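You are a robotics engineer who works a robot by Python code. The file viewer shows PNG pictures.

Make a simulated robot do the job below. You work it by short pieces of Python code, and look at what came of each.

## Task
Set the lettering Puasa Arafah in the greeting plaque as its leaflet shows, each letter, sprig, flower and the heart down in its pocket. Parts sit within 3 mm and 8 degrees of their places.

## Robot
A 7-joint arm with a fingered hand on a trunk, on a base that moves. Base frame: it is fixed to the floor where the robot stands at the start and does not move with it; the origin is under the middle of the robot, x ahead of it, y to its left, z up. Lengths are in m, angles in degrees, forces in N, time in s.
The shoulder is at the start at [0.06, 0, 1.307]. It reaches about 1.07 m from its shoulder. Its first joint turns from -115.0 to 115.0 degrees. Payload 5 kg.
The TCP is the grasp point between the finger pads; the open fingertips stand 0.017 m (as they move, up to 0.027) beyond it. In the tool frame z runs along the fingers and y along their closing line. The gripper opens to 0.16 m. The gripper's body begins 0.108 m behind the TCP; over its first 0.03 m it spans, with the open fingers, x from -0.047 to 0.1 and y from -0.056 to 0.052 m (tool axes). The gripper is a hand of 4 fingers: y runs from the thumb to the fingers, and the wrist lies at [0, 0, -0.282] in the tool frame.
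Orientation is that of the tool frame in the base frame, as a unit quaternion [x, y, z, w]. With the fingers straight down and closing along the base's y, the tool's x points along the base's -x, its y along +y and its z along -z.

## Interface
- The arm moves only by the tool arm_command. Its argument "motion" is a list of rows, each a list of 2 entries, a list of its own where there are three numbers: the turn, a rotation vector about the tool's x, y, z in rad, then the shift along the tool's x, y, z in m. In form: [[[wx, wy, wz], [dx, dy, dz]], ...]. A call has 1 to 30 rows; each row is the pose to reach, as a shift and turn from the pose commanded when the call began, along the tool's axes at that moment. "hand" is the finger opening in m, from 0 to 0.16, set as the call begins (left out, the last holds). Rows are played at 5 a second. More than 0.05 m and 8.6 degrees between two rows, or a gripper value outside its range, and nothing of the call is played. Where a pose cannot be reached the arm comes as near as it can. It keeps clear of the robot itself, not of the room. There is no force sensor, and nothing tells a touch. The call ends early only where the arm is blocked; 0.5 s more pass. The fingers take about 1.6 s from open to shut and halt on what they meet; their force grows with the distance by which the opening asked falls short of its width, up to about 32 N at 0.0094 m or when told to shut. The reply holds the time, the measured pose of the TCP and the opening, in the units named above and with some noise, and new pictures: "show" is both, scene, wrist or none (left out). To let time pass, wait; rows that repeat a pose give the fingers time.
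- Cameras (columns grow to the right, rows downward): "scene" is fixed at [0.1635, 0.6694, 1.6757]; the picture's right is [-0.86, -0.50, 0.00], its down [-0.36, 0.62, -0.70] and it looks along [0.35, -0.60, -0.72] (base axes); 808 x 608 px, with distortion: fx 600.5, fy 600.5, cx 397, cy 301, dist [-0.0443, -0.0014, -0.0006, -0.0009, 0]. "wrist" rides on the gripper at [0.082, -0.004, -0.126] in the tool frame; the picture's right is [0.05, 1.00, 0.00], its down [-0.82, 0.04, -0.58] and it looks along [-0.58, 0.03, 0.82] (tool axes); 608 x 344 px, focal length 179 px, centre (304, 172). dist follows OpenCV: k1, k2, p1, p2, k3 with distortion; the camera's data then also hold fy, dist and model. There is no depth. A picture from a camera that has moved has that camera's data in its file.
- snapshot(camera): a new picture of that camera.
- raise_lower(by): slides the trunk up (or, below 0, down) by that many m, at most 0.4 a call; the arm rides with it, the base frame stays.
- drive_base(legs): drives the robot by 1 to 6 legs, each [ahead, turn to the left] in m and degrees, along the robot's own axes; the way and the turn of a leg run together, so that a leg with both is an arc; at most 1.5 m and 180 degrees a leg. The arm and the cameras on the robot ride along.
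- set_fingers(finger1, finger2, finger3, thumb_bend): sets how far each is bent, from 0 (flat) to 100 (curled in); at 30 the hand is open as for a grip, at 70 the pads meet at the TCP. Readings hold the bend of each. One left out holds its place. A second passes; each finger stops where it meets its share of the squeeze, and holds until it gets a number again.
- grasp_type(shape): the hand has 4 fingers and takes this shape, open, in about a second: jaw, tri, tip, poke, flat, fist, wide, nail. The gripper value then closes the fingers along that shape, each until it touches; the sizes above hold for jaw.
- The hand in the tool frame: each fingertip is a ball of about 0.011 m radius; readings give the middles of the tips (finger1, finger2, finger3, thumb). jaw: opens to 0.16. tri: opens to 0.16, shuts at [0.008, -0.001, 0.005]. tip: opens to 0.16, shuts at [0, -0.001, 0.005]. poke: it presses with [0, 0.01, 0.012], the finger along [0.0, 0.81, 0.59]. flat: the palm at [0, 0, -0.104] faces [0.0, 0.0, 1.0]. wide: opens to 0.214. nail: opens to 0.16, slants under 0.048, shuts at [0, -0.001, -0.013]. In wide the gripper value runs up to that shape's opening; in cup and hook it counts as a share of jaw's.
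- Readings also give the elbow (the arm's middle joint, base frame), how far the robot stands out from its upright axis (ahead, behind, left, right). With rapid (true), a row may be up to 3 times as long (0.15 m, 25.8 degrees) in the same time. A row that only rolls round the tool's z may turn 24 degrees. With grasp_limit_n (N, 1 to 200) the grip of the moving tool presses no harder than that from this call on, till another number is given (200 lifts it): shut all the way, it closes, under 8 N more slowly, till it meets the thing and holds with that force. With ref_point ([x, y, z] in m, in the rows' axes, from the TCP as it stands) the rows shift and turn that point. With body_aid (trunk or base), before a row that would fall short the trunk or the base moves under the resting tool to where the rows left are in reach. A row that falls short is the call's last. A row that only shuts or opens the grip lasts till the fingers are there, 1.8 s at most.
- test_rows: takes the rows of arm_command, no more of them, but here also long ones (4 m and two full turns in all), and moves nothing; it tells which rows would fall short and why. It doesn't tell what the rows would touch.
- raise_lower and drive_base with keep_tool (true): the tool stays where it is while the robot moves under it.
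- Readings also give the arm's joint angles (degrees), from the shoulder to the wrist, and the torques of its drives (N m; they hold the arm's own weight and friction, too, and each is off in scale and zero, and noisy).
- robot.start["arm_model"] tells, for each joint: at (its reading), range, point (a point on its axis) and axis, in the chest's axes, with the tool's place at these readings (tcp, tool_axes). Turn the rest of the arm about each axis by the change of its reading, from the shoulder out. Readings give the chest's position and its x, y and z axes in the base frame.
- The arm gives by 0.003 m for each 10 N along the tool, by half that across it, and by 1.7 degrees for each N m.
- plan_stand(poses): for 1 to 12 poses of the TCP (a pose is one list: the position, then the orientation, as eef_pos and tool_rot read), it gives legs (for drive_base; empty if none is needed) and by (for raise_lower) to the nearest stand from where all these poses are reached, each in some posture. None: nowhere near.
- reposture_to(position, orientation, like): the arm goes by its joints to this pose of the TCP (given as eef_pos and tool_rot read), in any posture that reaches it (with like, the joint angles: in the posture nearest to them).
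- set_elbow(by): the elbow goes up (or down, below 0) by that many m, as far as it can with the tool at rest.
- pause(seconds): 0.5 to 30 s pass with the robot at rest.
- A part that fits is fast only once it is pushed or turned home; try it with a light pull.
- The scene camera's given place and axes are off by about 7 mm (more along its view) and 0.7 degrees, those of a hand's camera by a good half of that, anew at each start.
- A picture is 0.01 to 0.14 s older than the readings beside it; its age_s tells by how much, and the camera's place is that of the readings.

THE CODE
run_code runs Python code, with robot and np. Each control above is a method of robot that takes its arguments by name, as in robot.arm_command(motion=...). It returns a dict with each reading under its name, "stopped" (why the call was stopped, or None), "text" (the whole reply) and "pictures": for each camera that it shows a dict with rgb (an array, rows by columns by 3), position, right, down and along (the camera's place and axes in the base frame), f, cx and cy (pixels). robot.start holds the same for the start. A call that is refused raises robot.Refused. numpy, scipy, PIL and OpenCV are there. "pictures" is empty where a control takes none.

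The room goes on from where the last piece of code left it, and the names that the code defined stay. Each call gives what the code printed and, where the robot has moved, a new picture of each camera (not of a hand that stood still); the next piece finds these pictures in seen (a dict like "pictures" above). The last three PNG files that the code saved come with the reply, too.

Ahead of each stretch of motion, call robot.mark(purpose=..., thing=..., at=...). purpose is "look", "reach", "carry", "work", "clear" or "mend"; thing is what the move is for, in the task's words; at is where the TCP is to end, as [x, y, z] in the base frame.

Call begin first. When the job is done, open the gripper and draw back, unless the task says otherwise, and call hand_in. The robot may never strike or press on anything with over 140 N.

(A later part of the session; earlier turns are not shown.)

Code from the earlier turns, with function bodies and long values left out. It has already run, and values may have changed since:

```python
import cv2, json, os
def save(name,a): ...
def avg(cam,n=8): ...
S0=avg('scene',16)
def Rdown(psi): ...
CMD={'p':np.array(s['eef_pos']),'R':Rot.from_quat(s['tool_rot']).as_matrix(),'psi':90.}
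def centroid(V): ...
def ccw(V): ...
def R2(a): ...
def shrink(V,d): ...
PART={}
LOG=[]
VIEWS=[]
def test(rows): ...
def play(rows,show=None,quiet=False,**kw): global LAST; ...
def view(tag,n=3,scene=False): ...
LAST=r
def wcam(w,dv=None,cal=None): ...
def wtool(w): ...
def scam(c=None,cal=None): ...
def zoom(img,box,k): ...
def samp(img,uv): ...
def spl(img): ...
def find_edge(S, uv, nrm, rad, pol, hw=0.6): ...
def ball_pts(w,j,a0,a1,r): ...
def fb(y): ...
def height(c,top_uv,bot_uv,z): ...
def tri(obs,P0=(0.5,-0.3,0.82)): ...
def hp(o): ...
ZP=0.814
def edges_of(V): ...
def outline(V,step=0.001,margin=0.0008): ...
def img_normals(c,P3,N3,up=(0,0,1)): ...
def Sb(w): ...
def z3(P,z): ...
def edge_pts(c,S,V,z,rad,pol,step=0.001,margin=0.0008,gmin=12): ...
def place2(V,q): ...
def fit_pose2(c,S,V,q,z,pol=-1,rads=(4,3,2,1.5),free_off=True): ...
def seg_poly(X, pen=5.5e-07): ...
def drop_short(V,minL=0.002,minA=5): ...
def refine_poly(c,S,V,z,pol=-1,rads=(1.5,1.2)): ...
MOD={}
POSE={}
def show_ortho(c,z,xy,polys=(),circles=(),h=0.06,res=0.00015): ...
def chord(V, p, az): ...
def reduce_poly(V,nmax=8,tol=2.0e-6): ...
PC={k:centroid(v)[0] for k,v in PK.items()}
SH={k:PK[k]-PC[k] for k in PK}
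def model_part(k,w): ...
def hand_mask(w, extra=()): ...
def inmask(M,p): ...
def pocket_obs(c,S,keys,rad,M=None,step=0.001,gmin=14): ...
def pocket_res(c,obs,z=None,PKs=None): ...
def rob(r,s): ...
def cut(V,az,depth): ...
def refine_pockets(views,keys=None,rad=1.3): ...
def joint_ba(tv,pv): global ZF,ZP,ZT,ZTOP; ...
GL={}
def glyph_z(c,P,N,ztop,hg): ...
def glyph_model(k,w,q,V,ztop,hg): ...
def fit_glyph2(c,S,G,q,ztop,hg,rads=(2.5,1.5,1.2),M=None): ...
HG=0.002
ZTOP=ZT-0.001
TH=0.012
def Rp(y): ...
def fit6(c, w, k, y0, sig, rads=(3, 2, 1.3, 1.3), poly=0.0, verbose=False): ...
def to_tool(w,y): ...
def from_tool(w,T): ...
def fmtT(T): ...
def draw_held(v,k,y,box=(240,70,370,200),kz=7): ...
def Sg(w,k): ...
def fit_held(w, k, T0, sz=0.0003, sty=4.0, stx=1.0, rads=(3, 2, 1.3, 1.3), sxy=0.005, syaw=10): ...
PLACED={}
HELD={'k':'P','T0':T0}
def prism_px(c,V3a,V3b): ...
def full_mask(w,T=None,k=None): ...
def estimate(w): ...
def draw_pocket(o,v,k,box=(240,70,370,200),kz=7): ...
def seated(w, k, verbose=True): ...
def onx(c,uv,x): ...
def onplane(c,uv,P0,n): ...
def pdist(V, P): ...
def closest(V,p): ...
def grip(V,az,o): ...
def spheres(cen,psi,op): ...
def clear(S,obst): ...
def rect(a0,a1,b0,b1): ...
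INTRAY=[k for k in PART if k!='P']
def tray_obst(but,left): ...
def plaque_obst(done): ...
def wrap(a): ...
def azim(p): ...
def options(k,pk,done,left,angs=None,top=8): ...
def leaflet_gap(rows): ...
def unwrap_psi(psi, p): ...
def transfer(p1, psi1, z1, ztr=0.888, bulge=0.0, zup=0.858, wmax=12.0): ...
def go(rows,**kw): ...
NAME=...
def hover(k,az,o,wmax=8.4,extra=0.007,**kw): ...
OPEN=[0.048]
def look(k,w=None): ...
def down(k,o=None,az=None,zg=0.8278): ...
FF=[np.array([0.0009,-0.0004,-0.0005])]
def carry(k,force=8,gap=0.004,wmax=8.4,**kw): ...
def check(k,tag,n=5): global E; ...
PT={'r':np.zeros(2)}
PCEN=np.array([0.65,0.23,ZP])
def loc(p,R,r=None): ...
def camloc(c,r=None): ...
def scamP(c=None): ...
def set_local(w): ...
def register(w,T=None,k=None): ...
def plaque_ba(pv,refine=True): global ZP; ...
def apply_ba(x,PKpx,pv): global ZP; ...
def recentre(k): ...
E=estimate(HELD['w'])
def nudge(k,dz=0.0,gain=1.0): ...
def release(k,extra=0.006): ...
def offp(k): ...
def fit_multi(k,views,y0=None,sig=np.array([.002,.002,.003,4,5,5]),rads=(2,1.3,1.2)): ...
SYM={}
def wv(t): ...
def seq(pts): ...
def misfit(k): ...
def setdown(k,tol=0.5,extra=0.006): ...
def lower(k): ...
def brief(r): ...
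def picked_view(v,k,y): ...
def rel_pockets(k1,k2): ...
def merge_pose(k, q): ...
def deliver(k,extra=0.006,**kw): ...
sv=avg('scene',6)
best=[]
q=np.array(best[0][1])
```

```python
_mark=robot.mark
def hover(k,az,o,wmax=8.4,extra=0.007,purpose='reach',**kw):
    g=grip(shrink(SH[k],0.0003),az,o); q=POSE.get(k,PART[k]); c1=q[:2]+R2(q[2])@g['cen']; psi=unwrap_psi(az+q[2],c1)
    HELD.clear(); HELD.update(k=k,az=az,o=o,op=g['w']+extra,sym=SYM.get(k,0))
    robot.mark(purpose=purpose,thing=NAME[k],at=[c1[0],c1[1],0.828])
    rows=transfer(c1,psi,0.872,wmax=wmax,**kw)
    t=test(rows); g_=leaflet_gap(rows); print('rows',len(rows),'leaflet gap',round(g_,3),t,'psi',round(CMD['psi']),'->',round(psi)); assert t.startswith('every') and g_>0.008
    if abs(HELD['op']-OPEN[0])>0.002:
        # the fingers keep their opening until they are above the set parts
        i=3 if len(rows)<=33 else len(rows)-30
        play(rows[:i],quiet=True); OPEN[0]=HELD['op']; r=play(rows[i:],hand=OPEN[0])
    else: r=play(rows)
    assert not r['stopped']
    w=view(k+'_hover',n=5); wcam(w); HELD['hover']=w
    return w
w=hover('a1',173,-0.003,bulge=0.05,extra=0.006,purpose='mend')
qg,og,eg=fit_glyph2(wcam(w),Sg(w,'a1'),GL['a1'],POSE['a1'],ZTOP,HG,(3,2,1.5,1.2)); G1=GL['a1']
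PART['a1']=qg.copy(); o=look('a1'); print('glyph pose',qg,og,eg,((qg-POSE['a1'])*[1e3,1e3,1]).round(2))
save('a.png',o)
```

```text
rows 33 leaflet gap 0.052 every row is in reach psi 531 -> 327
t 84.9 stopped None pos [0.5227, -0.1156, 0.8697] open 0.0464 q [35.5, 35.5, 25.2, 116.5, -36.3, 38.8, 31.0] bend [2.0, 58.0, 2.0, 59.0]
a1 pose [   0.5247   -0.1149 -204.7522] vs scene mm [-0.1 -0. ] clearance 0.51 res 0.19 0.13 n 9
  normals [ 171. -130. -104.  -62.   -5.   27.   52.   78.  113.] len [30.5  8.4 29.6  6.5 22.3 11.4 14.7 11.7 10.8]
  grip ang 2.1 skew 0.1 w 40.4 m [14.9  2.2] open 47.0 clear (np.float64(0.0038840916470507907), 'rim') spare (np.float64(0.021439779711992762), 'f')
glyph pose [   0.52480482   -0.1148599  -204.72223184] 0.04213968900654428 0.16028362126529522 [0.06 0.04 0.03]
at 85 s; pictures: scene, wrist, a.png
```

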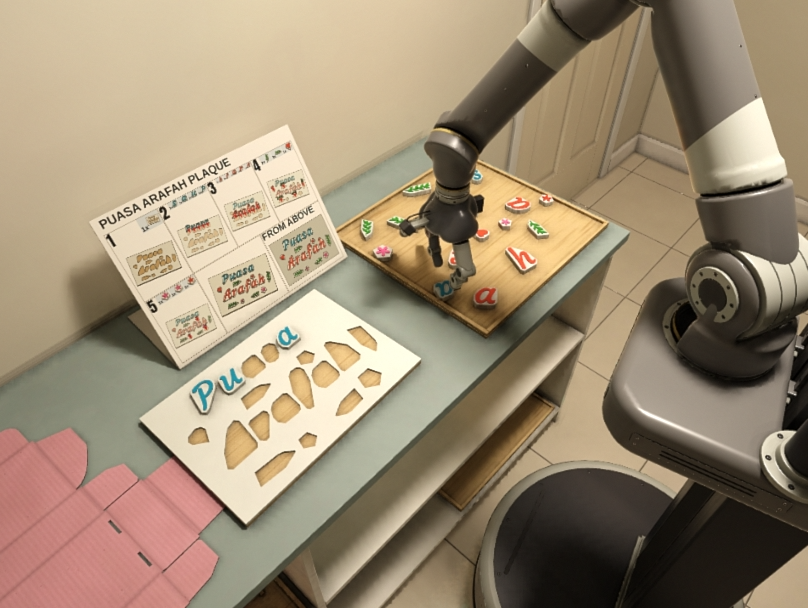

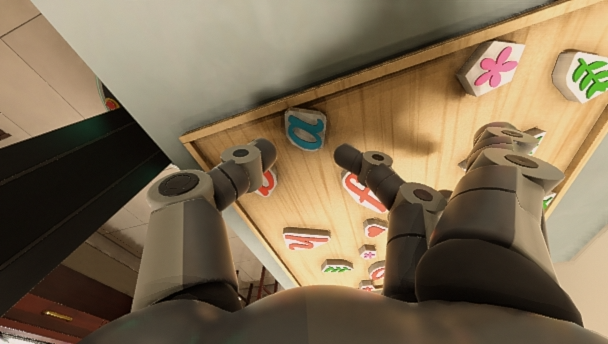

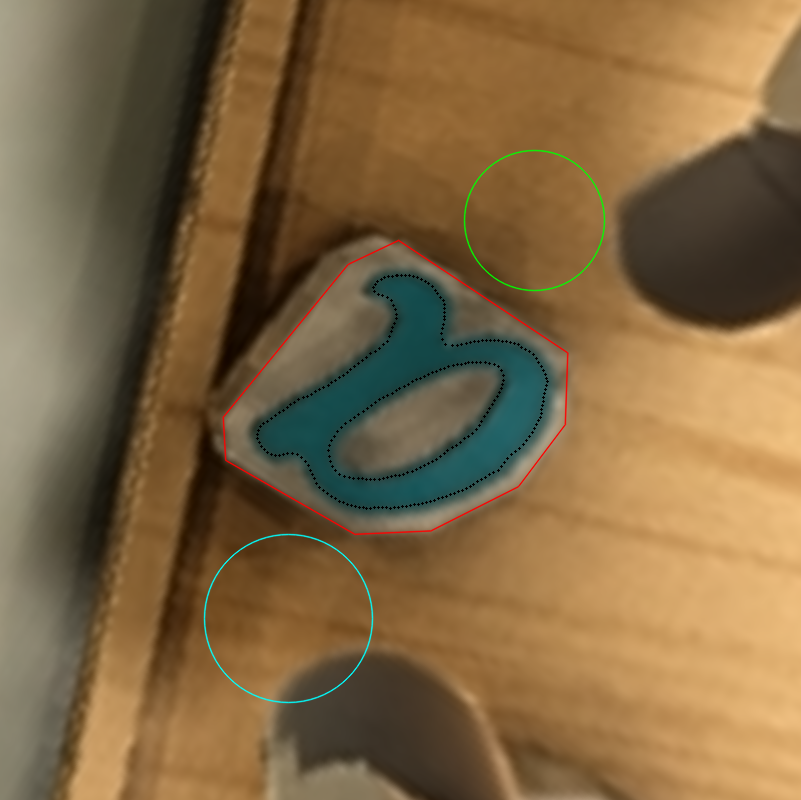

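```python
def shut(k,force=8):
    t,R=HELD['T0']; Vt=ccw((z3(MOD[k],0)@R.T+t)[:,:2]); cen=centroid(Vt)[0]; gg=grip(Vt-cen,90,cen[0]); t=t-[0,(gg['cen']+cen)[1]+0.0003,0]; HELD['T0']=(t,R)
    OPEN[0]=0; r=play([list(CMD['p'])+[CMD['psi']]],hand=0.0,grasp_limit_n=force); assert not r['stopped']
    v=view(k+'_shut',n=4); T,txt=fit_held(v,k,HELD['T0']); HELD['T']=T; HELD['shut']=v
    print('  shut: width',round(gg['w']*1e3,1),'reads',r['opening'],'tips',r['fingertips'][1],r['fingertips'][3],'\n  ',txt)
    wcam(v); return v,from_tool(v,T)
v,y=down('a1',o=-0.002); print(LAST['joint torques'])
v2,y2=shut('a1'); print(LAST['joint torques'])
save('a.png',np.vstack([picked_view(v,'a1',y),picked_view(v2,'a1',y2)]))
```

```text
grip ang 2.1 w 40.4 m [14.5  3.2]
t 86.5 stopped None pos [0.5243, -0.1169, 0.8275] open 0.0464 q [32.8, 40.8, 21.7, 115.6, -38.1, 33.6, 33.6] bend [2.0, 58.0, 2.0, 59.0]
  at grip in tool mm [ 2.28 -0.85  5.95] yaw 96.68 tilt(x,y) [ 0.14 -0.15] moved mm [-0.3   0.22  0.57] -0.3 res 0.19 1.0
  pinch now: ang 2.2 skew 0.1 m [14.7  2.7], off-centre -1.4 mm
[-0.19, -23.58, 3.55, -6.8, 0.01, -0.03, 0.38]
t 87.4 stopped None pos [0.5243, -0.1169, 0.8275] open 0.0363 q [32.8, 40.8, 21.7, 115.6, -38.1, 33.6, 33.6] bend [5.0, 61.0, 7.0, 61.0]
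  shut: width 40.4 reads 0.0363 tips [-0.0003, 0.0296, 0.0057] [0.0002, -0.0309, 0.0037] 
   d mm [ 0.25  0.36 -0.57] deg [-0.26  0.04 -0.41] sd [0.14 0.04 0.23 0.47 0.42 0.24] res 0.22 ok 0.99
[0.46, -23.23, 3.66, -7.21, 0.18, 0.09, 0.34]
at 87 s; pictures: scene, wrist, a.png
```

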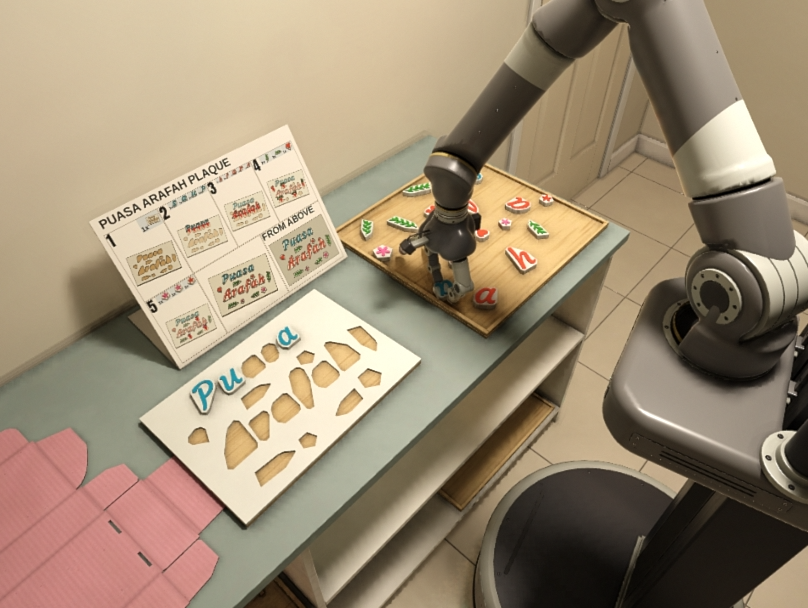

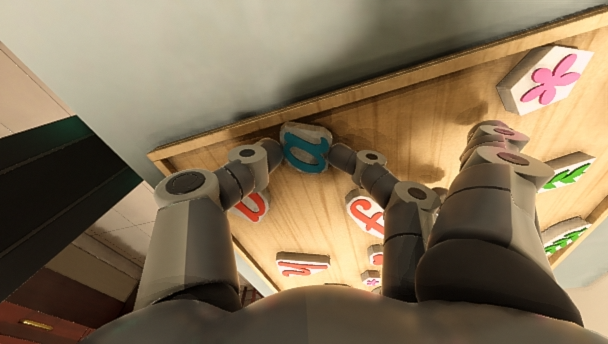

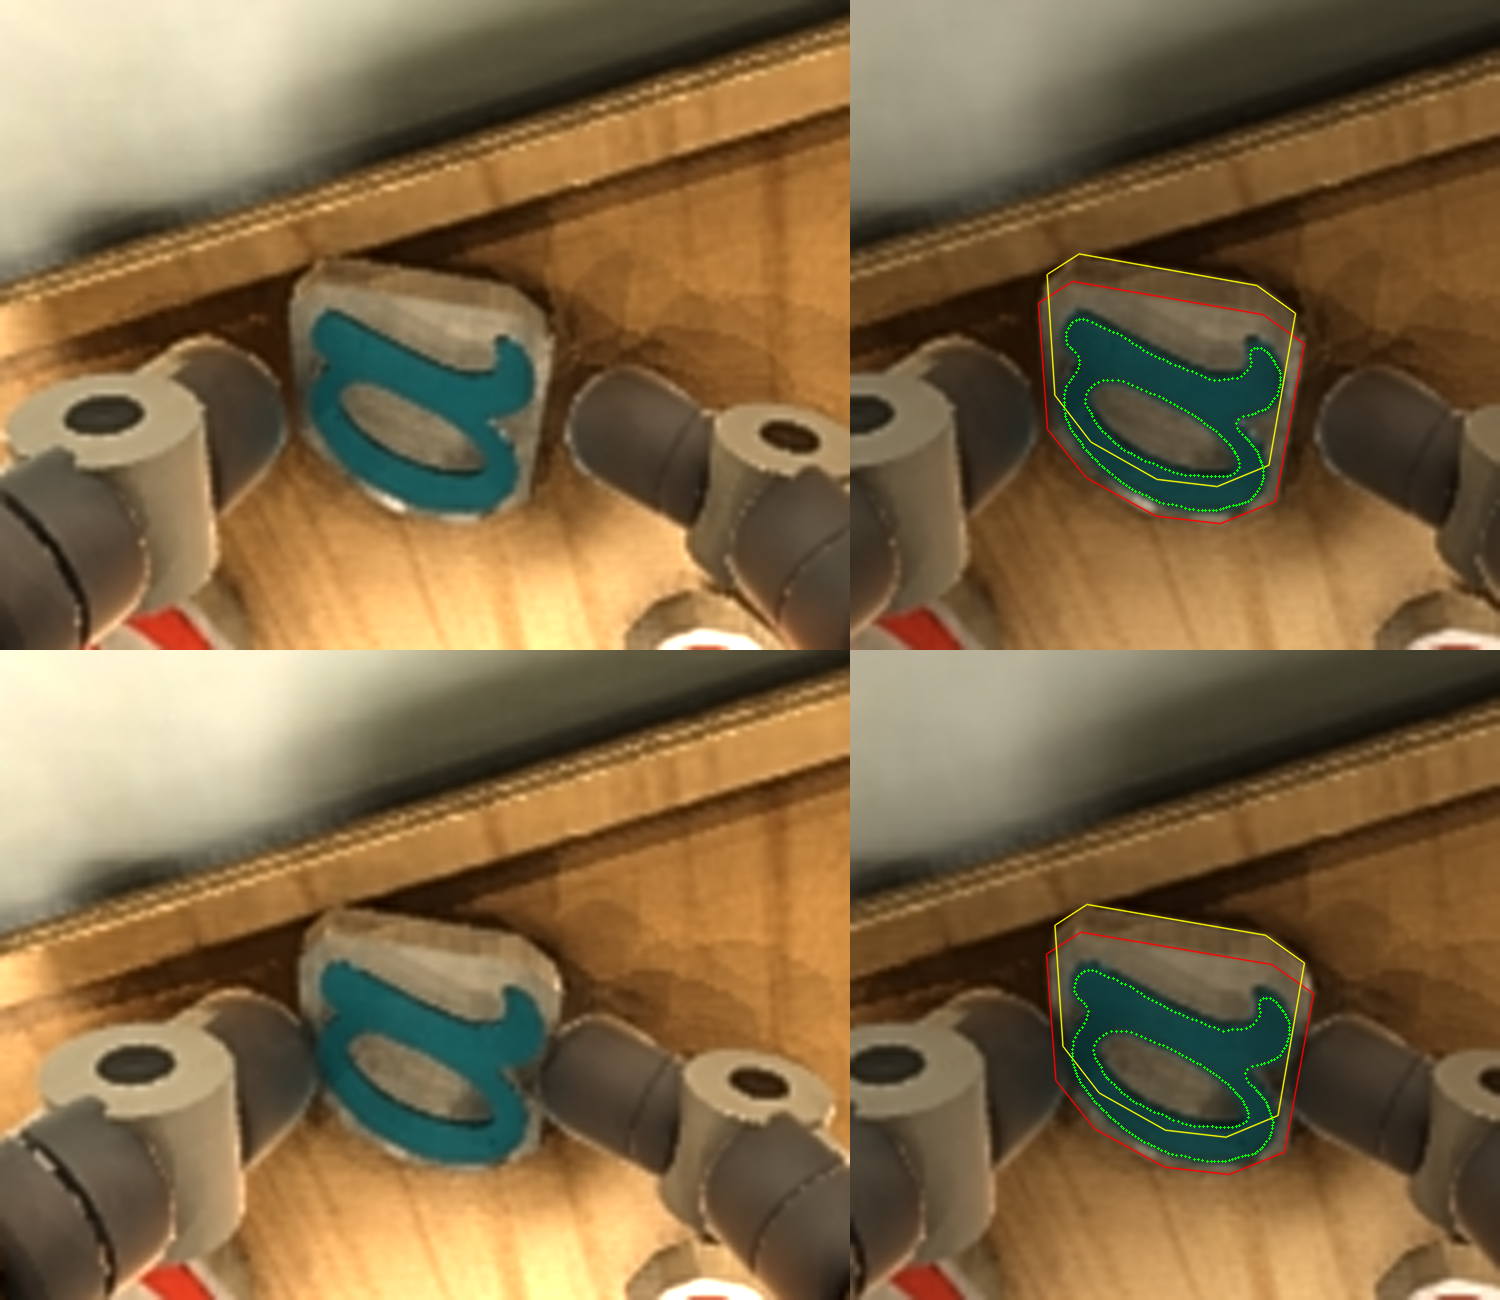

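```python
def carry(k,gap=0.004,wmax=8.4,checklift=False,**kw):
    t,R=HELD['T']
    Rw=Rdown(0)@R; yaw0=np.degrees(np.arctan2(Rw[1,0]-Rw[0,1],Rw[0,0]+Rw[1,1])); psi=unwrap_psi(HELD.get('sym',0)-yaw0,PC[k])
    p=np.r_[PC[k],ZP+gap+TH]-Rdown(psi)@t-FF[0]; p[2]+=(PC[k][1]-PCEN[1])*PT['r'][0]
    rows=transfer(p,psi,p[2],wmax=wmax,**kw)
    tt=test(rows); g=leaflet_gap(rows); print('rows',len(rows),'leaflet gap',round(g,3),tt,'psi',round(CMD['psi']),'->',round(psi)); assert tt.startswith('every') and g>0.008
    robot.mark(purpose='carry',thing=NAME[k],at=[p[0],p[1],p[2]-gap])
    w0=LAST['opening']
    if checklift or len(rows)>30:
        i=max(3,len(rows)-30); r=play(rows[:i],quiet=True); rows=rows[i:]
        print('  lifted, opening',r['opening']); assert abs(r['opening']-w0)<0.004,'lost'
    r=play(rows); assert not r['stopped'] and abs(r['opening']-w0)<0.004,'lost'
    return check(k,'_pre')
def deliver(k,extra=0.006,**kw):
    o=carry(k,**kw); INTRAY.remove(k)
    if offp(k)<0.003 and np.abs(E['y'][4:]).max()<4 and abs(E['dpsi'])<3: o=setdown(k,extra=extra)
    save('a.png',o)
HELD['T0']=(HELD['T0'][0]+[-0.0003,0,0.0005],HELD['T0'][1])
deliver('a1',bulge=0.04)
```

```text
rows 38 leaflet gap 0.051 every row is in reach psi 328 -> 533
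  lifted, opening 0.0359
t 96.0 stopped None pos [0.7344, 0.235, 0.8361] open 0.0359 q [3.2, 73.0, 48.6, 60.4, -73.9, 77.8, -152.3] bend [28.0, 61.0, 23.0, 61.0]
  held d mm [ 0.18  0.75 -0.53] deg [-0.14 -0.26 -0.79] sd [0.15 0.05 0.24 0.5  0.45 0.25] res 0.19 ok 0.95
  reg dv [ 0.3   0.13 -0.17] [ 0.04 -0.11 -0.08] res 0.2 n 933 tcp-cmd [ 1.2  -0.03 -0.69]
  part off pocket mm [0.18 0.16] yaw 0.23 tilt [0.1 0. ] bottom over plaque 3.18 lowest 3.15 tips over plaque 4.1
  held d mm [ 0.21  0.72 -0.53] deg [-0.21 -0.37 -0.83] sd [0.15 0.05 0.25 0.5  0.44 0.25] res 0.19 ok 0.97
  reg dv [ 0.08  0.03 -0.38] [-0.01 -0.11 -0.05] res 0.2 n 919 tcp-cmd [ 1.04  0.23 -0.66]
  part off pocket mm [-0.61  0.08] yaw 0.26 tilt [0.2 0.1] bottom over plaque 0.5 lowest 0.41 tips over plaque 1.43
  misfit 0.69
  held d mm [ 0.24  0.78 -0.6 ] deg [-0.46 -0.31 -0.88] sd [0.14 0.04 0.24 0.48 0.43 0.25] res 0.17 ok 0.99
  reg dv [ 0.21 -0.   -0.94] [-0.06  0.02  0.04] res 0.19 n 915 tcp-cmd [ 0.76  0.73 -0.54]
  part off pocket mm [-0.72  0.44] yaw -0.25 tilt [-0.1  0.7] bottom over plaque 0.72 lowest 0.45 tips over plaque 1.55
  misfit 0.84
  held d mm [ 0.21  0.79 -0.58] deg [-0.28 -0.42 -0.99] sd [0.14 0.04 0.24 0.48 0.44 0.25] res 0.16 ok 0.98
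  reg dv [-0.04 -0.2  -0.62] [-0.03  0.03 -0.1 ] res 0.19 n 917 tcp-cmd [ 0.63  0.26 -0.52]
  part off pocket mm [-0.26 -0.28] yaw 0.05 tilt [0.1 0.4] bottom over plaque 0.7 lowest 0.54 tips over plaque 1.57
  misfit 0.39
t 99.3 stopped None pos [0.734, 0.2341, 0.8342] open 0.0461 q [3.0, 73.2, 48.4, 60.0, -73.8, 78.0, -152.3] bend [25.0, 58.0, 20.0, 59.0]
  reg dv [-0.01 -0.13 -0.42] [-0.02  0.03 -0.09] res 0.19 n 946 tcp-cmd [ 0.68  0.05 -0.42]
  seated? off mm [ 0.21 -0.61] top over plaque 8.69 yaw -0.75 tilt [-1.1  0.4] sd [0.03 0.18 0.32 0.21 0.4  0.48] 0.16 0.99
at 99 s; pictures: scene, wrist, a.png
```

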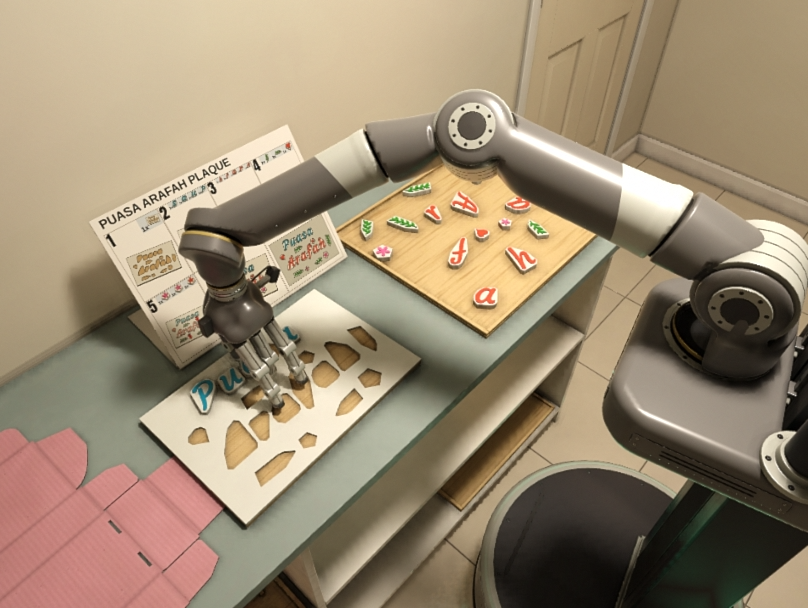

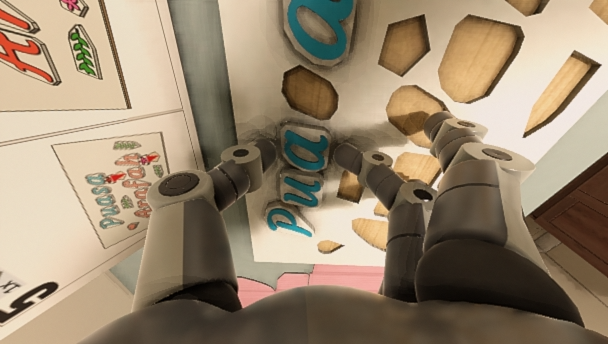

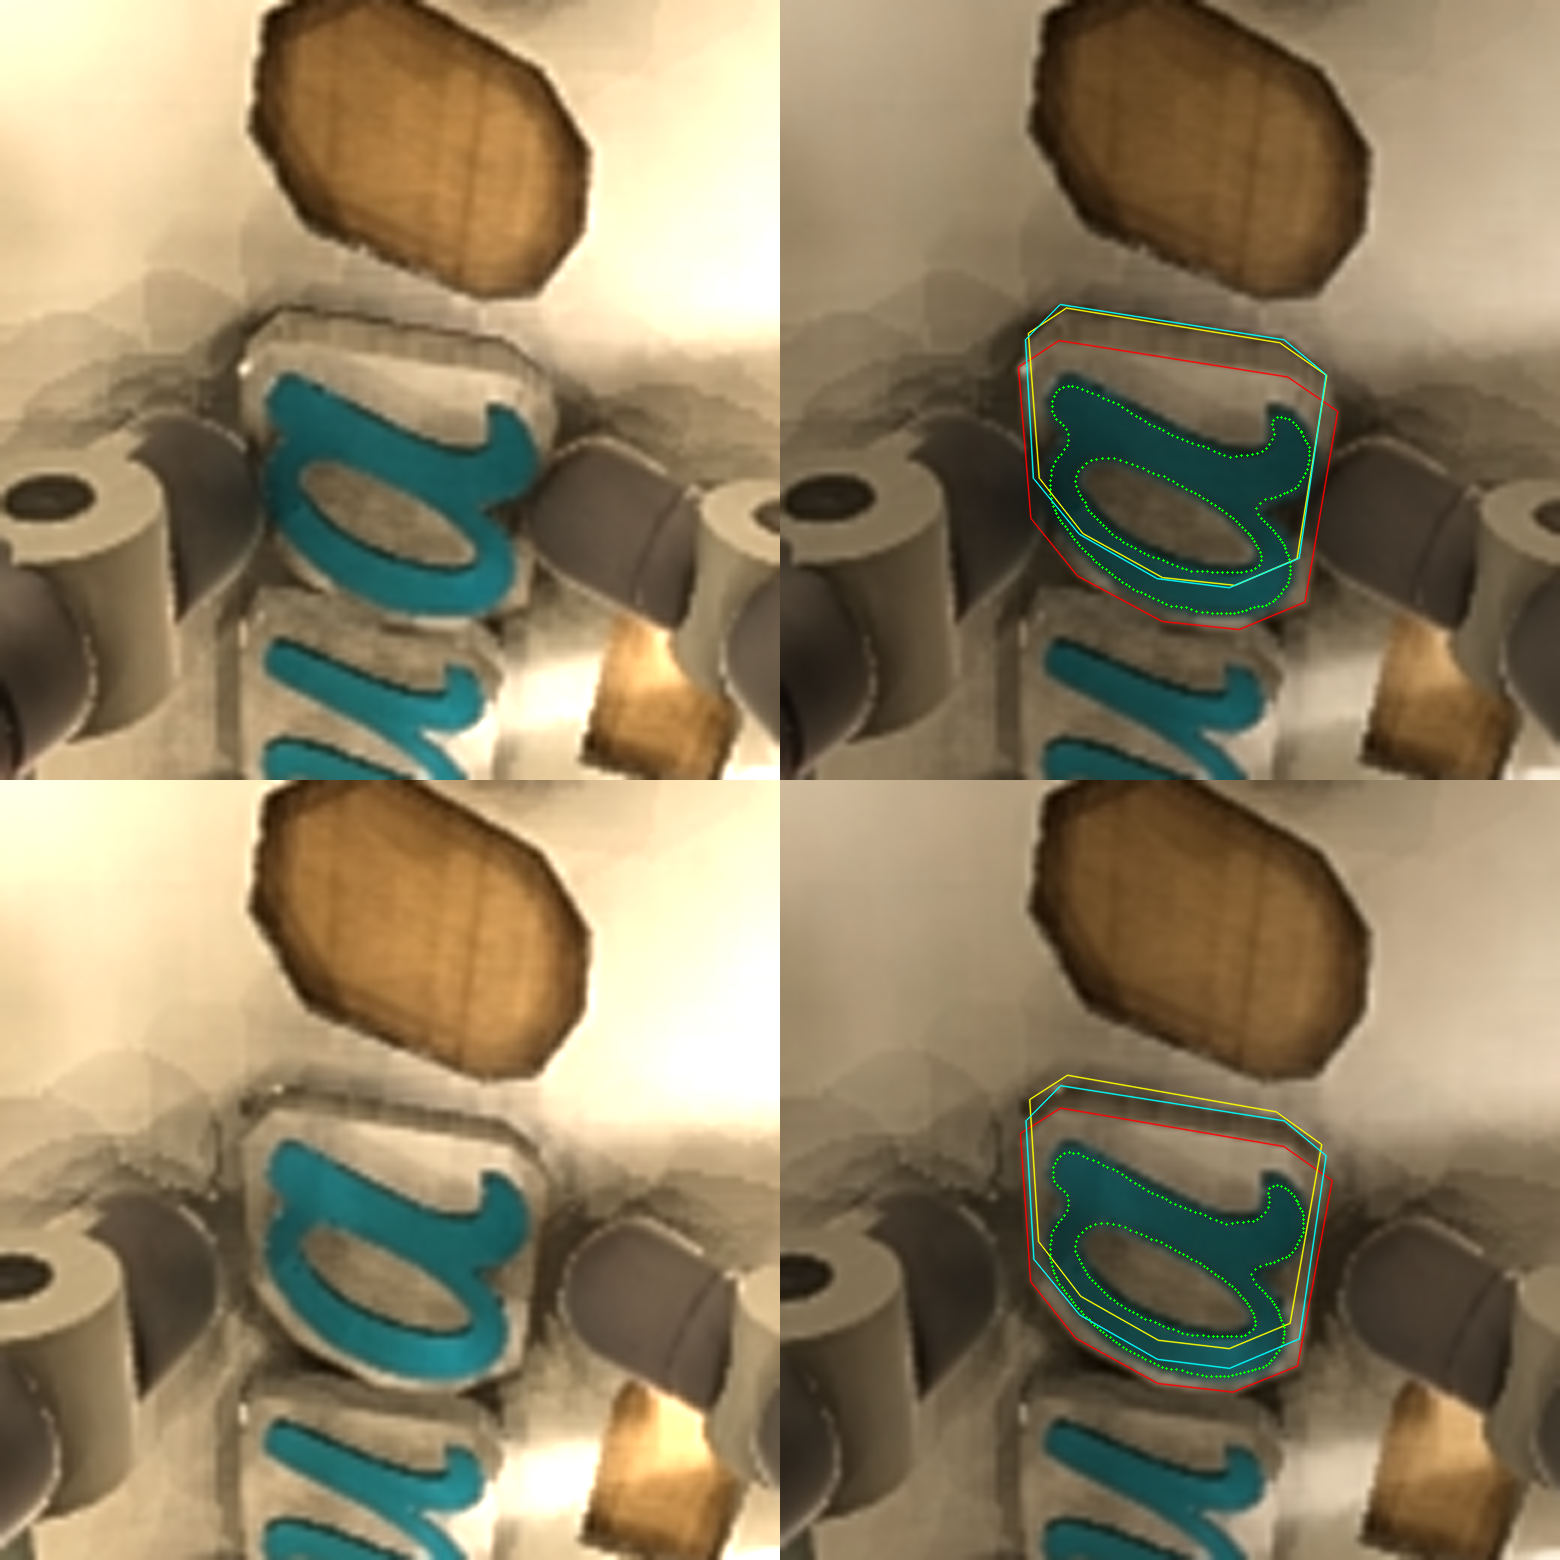

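```python
def lower(k):
    rad=CMD['p'][:2]-[0.06,0]; rad/=np.linalg.norm(rad)
    x_,y_=CMD['p'][:2]+E['d']-0.0002*rad; ps=CMD['psi']+E['dpsi']; z0=CMD['p'][2]; z1=z0-(E['tips']-0.0017)
    dz=z0-z1; rows=[[x_,y_,z0-dz*0.25,ps],[x_,y_,z0-dz*0.65,ps],[x_,y_,z1,ps]] if dz>0.002 else [[x_,y_,z1,ps]]
    r=play(rows,quiet=True); assert not r['stopped']
    return check(k,'_set',n=4)
def small(o,f=0.6): return cv2.resize(o,None,fx=f,fy=f,interpolation=cv2.INTER_AREA)
def deliver(k,extra=0.006,**kw):
    o=carry(k,**kw); INTRAY.remove(k)
    if offp(k)<0.003 and np.abs(E['y'][4:]).max()<4 and abs(E['dpsi'])<3: o=setdown(k,extra=extra)
    save('a.png',small(o))
byt={v['tag']:v for v in VIEWS}
W=model_part('s',byt['a2_hover'])
def table(k,V,azs,os_,done,pk=None):
    q=POSE.get(k,PART[k]); to=tray_obst(k,INTRAY); po=plaque_obst(done)
    for az in azs:
        row=[]
        for o_ in os_:
            g=grip(V,az,o_)
            if not g: continue
            c1=q[:2]+R2(q[2])@g['cen']; c2=PC[k]+g['cen']; S1,_=spheres(c1,az+q[2],g['w']+0.007); S2,sp=spheres(c2,az,g['w']+0.005)
            row.append('o%+.0f ang%3.0f sk%2.0f w%.0f m%.0f/%.0f c%.0f/%.0f/%.0f'%(o_*1e3,g['ang'],g['skew'],g['w']*1e3,g['m'][0]*1e3,g['m'][1]*1e3,clear(S1,to)[0]*1e3,clear(S2,po)[0]*1e3,clear(sp,po)[0]*1e3))
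        print(az,' | '.join(row))
table('s',ccw(MOD['s']),range(135,178,6),(-0.002,0,0.002,0.004),list(PLACED))
save('a.png',show_ortho(wcam(byt['a2_hover']),ZTOP,POSE['s'][:2],[(W,(255,0,0))],h=0.035,res=0.00012))
```

```text
s pose [  0.6428  -0.5081 165.1832] vs scene mm [-0.4  0.7] clearance 0.25 res 0.13 0.06 n 9
  normals [  26.   63.   91.  142.  176. -148. -121.  -73.  -17.] len [14.1 24.7  7.2  9.8  9.7 11.5 24.2 11.9 13. ]
135 o-2 ang 10 sk 3 w47 m1/0 c16/-1/31 | o+0 ang  8 sk 1 w47 m3/0 c17/1/32 | o+2 ang 13 sk 2 w47 m5/0 c18/3/33 | o+4 ang 25 sk 4 w46 m3/0 c19/2/35
141 o-2 ang 23 sk 5 w46 m4/0 c19/3/40 | o+0 ang 11 sk 3 w47 m4/0 c20/5/40 | o+2 ang  1 sk 0 w47 m2/0 c21/7/41 | o+4 ang 11 sk 2 w47 m0/0 c22/6/43
147 o-2 ang 19 sk 3 w45 m2/3 c22/7/48 | o+0 ang 19 sk 3 w46 m0/1 c23/8/48 | o+2 ang 15 sk 4 w47 m0/0 c25/10/48 | o+4 ang 19 sk 4 w47 m0/0 c26/10/49
153 o-2 ang 12 sk 2 w45 m0/6 c25/10/50 | o+0 ang 14 sk 4 w45 m0/5 c27/12/50 | o+2 ang 25 sk 7 w45 m0/3 c29/14/50 | o+4 ang 31 sk 8 w45 m1/1 c31/13/50
159 o-2 ang 12 sk 3 w44 m0/2 c30/13/50 | o+0 ang 22 sk 5 w44 m1/4 c31/15/50 | o+2 ang 22 sk 5 w43 m3/6 c33/17/50 | o+4 ang 22 sk 5 w43 m5/4 c35/15/50
165 o-2 ang 14 sk 3 w43 m2/0 c34/16/50 | o+0 ang 13 sk 2 w43 m4/1 c36/18/50 | o+2 ang 13 sk 2 w43 m4/3 c38/20/50 | o+4 ang 13 sk 2 w42 m2/5 c40/18/50
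171 o-2 ang 19 sk 5 w42 m4/0 c39/14/50 | o+0 ang  8 sk 2 w43 m2/0 c39/16/50 | o+2 ang  5 sk 0 w42 m0/0 c39/17/50 | o+4 ang 16 sk 1 w42 m0/1 c39/15/50
177 o-2 ang 31 sk 7 w41 m1/0 c39/11/50 | o+0 ang 20 sk 5 w42 m0/0 c39/13/50 | o+2 ang 21 sk 5 w42 m0/0 c39/13/50 | o+4 ang 33 sk 5 w41 m0/0 c39/11/50
at 99 s; pictures: a.png
```

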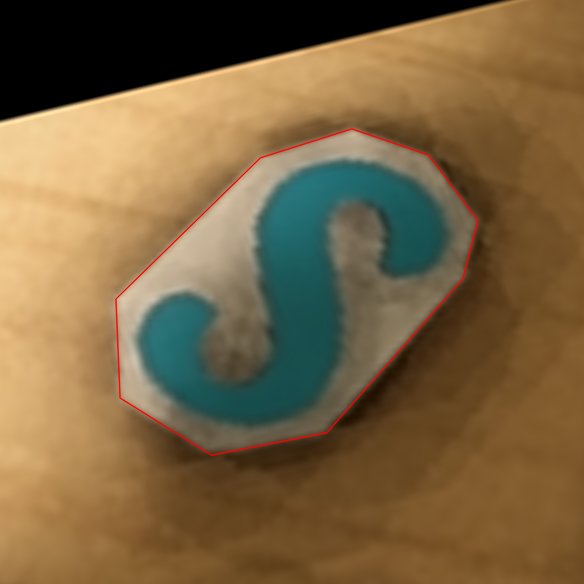

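```python
def fetch(k,az,o,force=8,keep=None,**kw):
    w=hover(k,az,o,**kw); old=(GL.get(k),MOD.get(k))
    if k in POSE: PART[k]=POSE[k].copy()
    im=look(k); save('a.png',small(im,0.75)); return w
def take(k,o=None,az=None,force=8):
    v,y=down(k,o=o,az=az); t,R=HELD['T0']; Vt=ccw((z3(MOD[k],0)@R.T+t)[:,:2]); cen=centroid(Vt)[0]; gg=grip(Vt-cen,90,cen[0])
    if gg['ang']>HELD['g']['ang']+8 or abs((gg['cen']+cen)[1])>0.0025:
        print('NOT SHUT'); save('b.png',small(picked_view(v,k,y),0.7)); return False
    v2,y2=shut(k,force); save('b.png',small(picked_view(v2,k,y2),0.7)); return True
GLs=glyph_model('s',byt['a2_hover'],POSE['s'],MOD['s'],ZTOP,HG); MODs=MOD['s'].copy()
w=fetch('s',140,0.001,bulge=0.05)
qg,og,eg=fit_glyph2(wcam(w),Sg(w,'s'),GLs,POSE['s'],ZTOP,HG); print('earlier model',((qg-POSE['s'])*[1e3,1e3,1]).round(2),eg)
if np.linalg.norm((qg-POSE['s'])[:2])<0.0008:
    merge_pose('s',(qg+POSE['s'])/2); MOD['s']=MODs; take('s')
```

```text
rows 37 leaflet gap 0.051 every row is in reach psi 533 -> 305
t 107.7 stopped None pos [0.6447, -0.5068, 0.8723] open 0.0533 q [45.1, 76.1, 16.1, 30.5, -42.5, 88.8, -7.9] bend [2.0, 57.0, 2.0, 57.0]
s pose [  0.6437  -0.5082 165.4466] vs scene mm [ 0.9 -0.1] clearance 0.47 res 0.21 0.14 n 9
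  normals [  22.   62.   91.  136.  159. -150. -121.  -64.  -16.] len [12.9 24.6  7.8  8.2  8.3 14.4 26.6 10.9 12.1]
  grip ang 5.0 skew 0.8 w 46.7 m [0.6 0. ] open 54.1 clear (np.float64(0.02004928226907168), 'rim') spare (np.float64(-0.0017011709498801191), 'rim')
earlier model [ 0.02 -0.15 -0.11] 0.15467904533834653
  grip ang 3.4 w 47.0 m [3.4 0. ]
t 109.1 stopped None pos [0.6444, -0.5069, 0.8268] open 0.0533 q [44.7, 80.7, 15.8, 27.8, -41.7, 86.2, -7.2] bend [2.0, 57.0, 2.0, 57.0]
  at grip in tool mm [-1.16 -0.12  5.93] yaw 130.10 tilt(x,y) [-0.28  0.05] moved mm [-0.14 -0.16 -0.04] -0.15 res 0.19 0.96
  pinch now: ang 2.8 skew 0.8 m [3.3 0. ], off-centre -0.8 mm
t 110.4 stopped None pos [0.6444, -0.5069, 0.8269] open 0.0425 q [44.7, 80.7, 15.8, 27.8, -41.7, 86.2, -7.2] bend [12.0, 60.0, 12.0, 59.0]
  shut: width 47.0 reads 0.0425 tips [0.0002, 0.0315, 0.0057] [-0.0004, -0.0342, 0.0042] 
   d mm [-0.22 -0.14 -0.3 ] deg [-0.13  2.35 -0.11] sd [0.16 0.04 0.25 0.63 0.69 0.47] res 0.19 ok 1.00
at 110 s; pictures: scene, wrist, a.png, b.png
```

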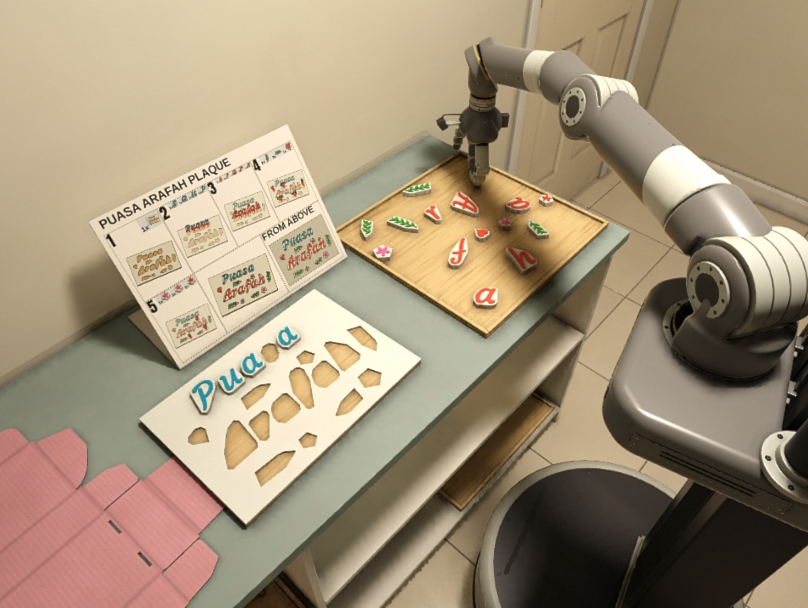

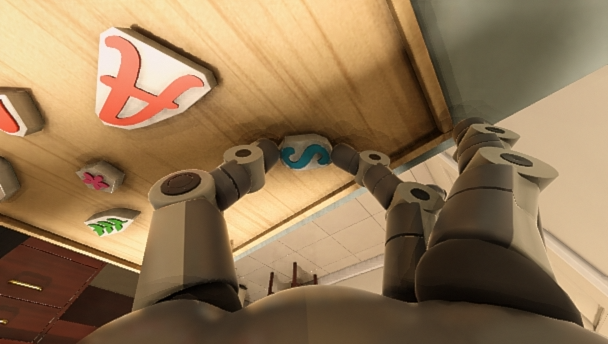

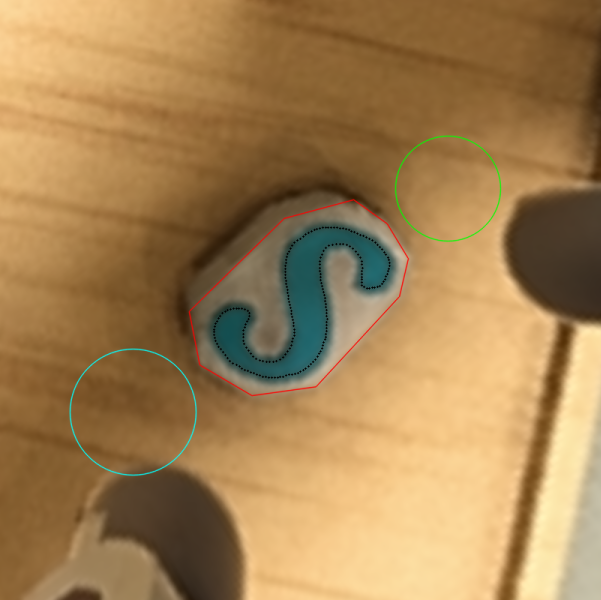

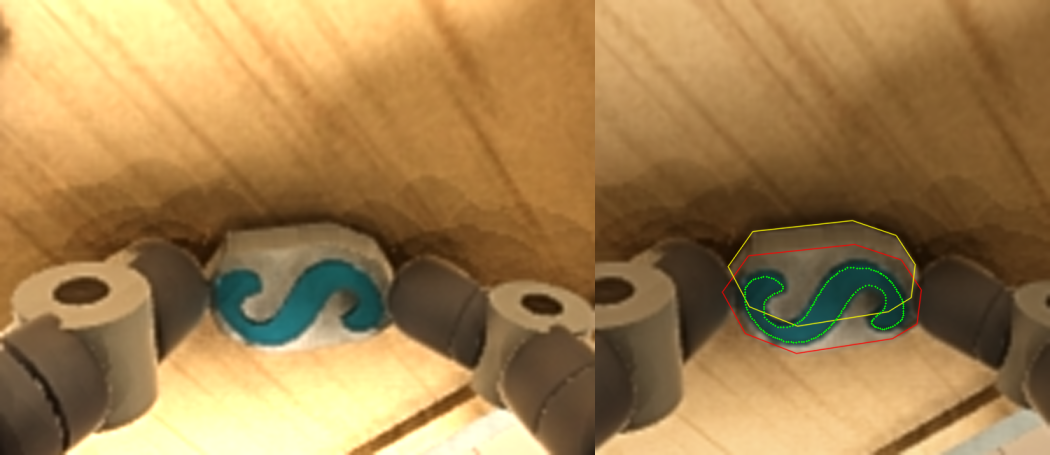

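```python
GLH={}
def rebase(k):
    v=HELD['shut']; c=wcam(v); T,txt=fit_held(v,k,HELD['T0'],sz=1e-5,sty=0.01,stx=0.01); y=from_tool(v,T)
    G=glyph_model(k,v,y[[0,1,3]],MOD[k],y[2],HG); GLH[k]=G; HELD['T0']=T; HELD['T']=T
    print('  rebased',len(G[0]),'of',len(GL[k][0]),txt)
def estimate(w):
    k=HELD['k']; G=GL[k]; GL[k]=GLH.get(k,G)
    try: T,txt=fit_held(w,k,HELD['T0'],sty=2.5)
    finally: GL[k]=G
    HELD['T']=T; register(w,T,k); y=from_tool(w,T); bot=y[:3]+Rp(y)@[0,0,-TH]
    p,R=wtool(w); yaw=(y[3]-HELD.get('sym',0)+180)%360-180
    newp=PC[k]+R2(-yaw)@(p[:2]-bot[:2]); d=newp-p[:2]
    if w['tag'].endswith('_pre'): print('  held',txt)
    print('  off mm',((bot[:2]-PC[k])*1000).round(2),'yaw',round(yaw,2),'tilt',y[4:].round(1),'bottom',round((bot[2]-ZP)*1000,2),'tips',round((p[2]-0.017-ZP)*1000,2))
    return dict(y=y,d=d,dpsi=-yaw,bot=bot[2]-ZP,tips=p[2]-0.017-ZP)
rebase('s'); deliver('s',bulge=0.04)
```

```text
rebased 227 of 227 d mm [-0.38 -0.11 -0.  ] deg [0.   0.   0.39] sd [0.05 0.04 0.01 0.01 0.01 0.26] res 0.22 ok 1.00
rows 36 leaflet gap 0.043 every row is in reach psi 305 -> 500
  lifted, opening 0.0425
t 118.4 stopped None pos [0.7267, 0.1891, 0.835] open 0.0425 q [8.2, 69.4, 46.7, 67.5, -70.7, 73.6, -119.7] bend [27.0, 60.0, 27.0, 59.0]
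  reg dv [-0.12  0.56  0.07] [0.03 0.02 0.02] res 0.17 n 604 tcp-cmd [ 0.85  0.69 -0.78]
  held d mm [-0.21  0.13  0.12] deg [-0.39 -2.5  -0.09] sd [0.15 0.04 0.24 0.67 0.75 0.43] res 0.15 ok 1.00
  off mm [0.46 1.03] yaw 0.04 tilt [ 1.6 -1.3] bottom 3.32 tips 4.3
  reg dv [-0.01  0.23 -0.75] [-0.04  0.01 -0.08] res 0.16 n 607 tcp-cmd [ 0.75  0.4  -0.92]
  off mm [-0.35 -0.36] yaw 0.14 tilt [ 1.6 -1. ] bottom 0.63 tips 1.55
  misfit 0.51
  reg dv [-0.15  0.12 -0.83] [-0.04  0.01 -0.08] res 0.17 n 608 tcp-cmd [ 0.36  0.12 -0.97]
  off mm [-0.43 -0.34] yaw -0.06 tilt [ 1.8 -1.4] bottom 0.54 tips 1.51
  misfit 0.53
  reg dv [ 0.   -0.15 -0.39] [-0.01  0.04 -0.01] res 0.17 n 605 tcp-cmd [ 0.93  0.44 -1.11]
  off mm [0.42 0.12] yaw -0.15 tilt [ 1.5 -1.2] bottom 0.44 tips 1.37
  misfit 0.43
t 121.1 stopped None pos [0.7258, 0.189, 0.833] open 0.0501 q [8.2, 69.6, 46.5, 67.5, -70.7, 73.3, -119.7] bend [27.0, 58.0, 27.0, 57.0]
  reg dv [-0.06 -0.23 -0.27] [-0.01  0.05 -0.  ] res 0.17 n 605 tcp-cmd [ 0.92  0.3  -0.84]
  seated? off mm [ 0.   -0.11] top over plaque 8.51 yaw 0.97 tilt [0.4 0.4] sd [0.12 0.16 0.33 0.46 0.67 0.75] 0.14 1.0
at 121 s; pictures: scene, wrist, a.png
```

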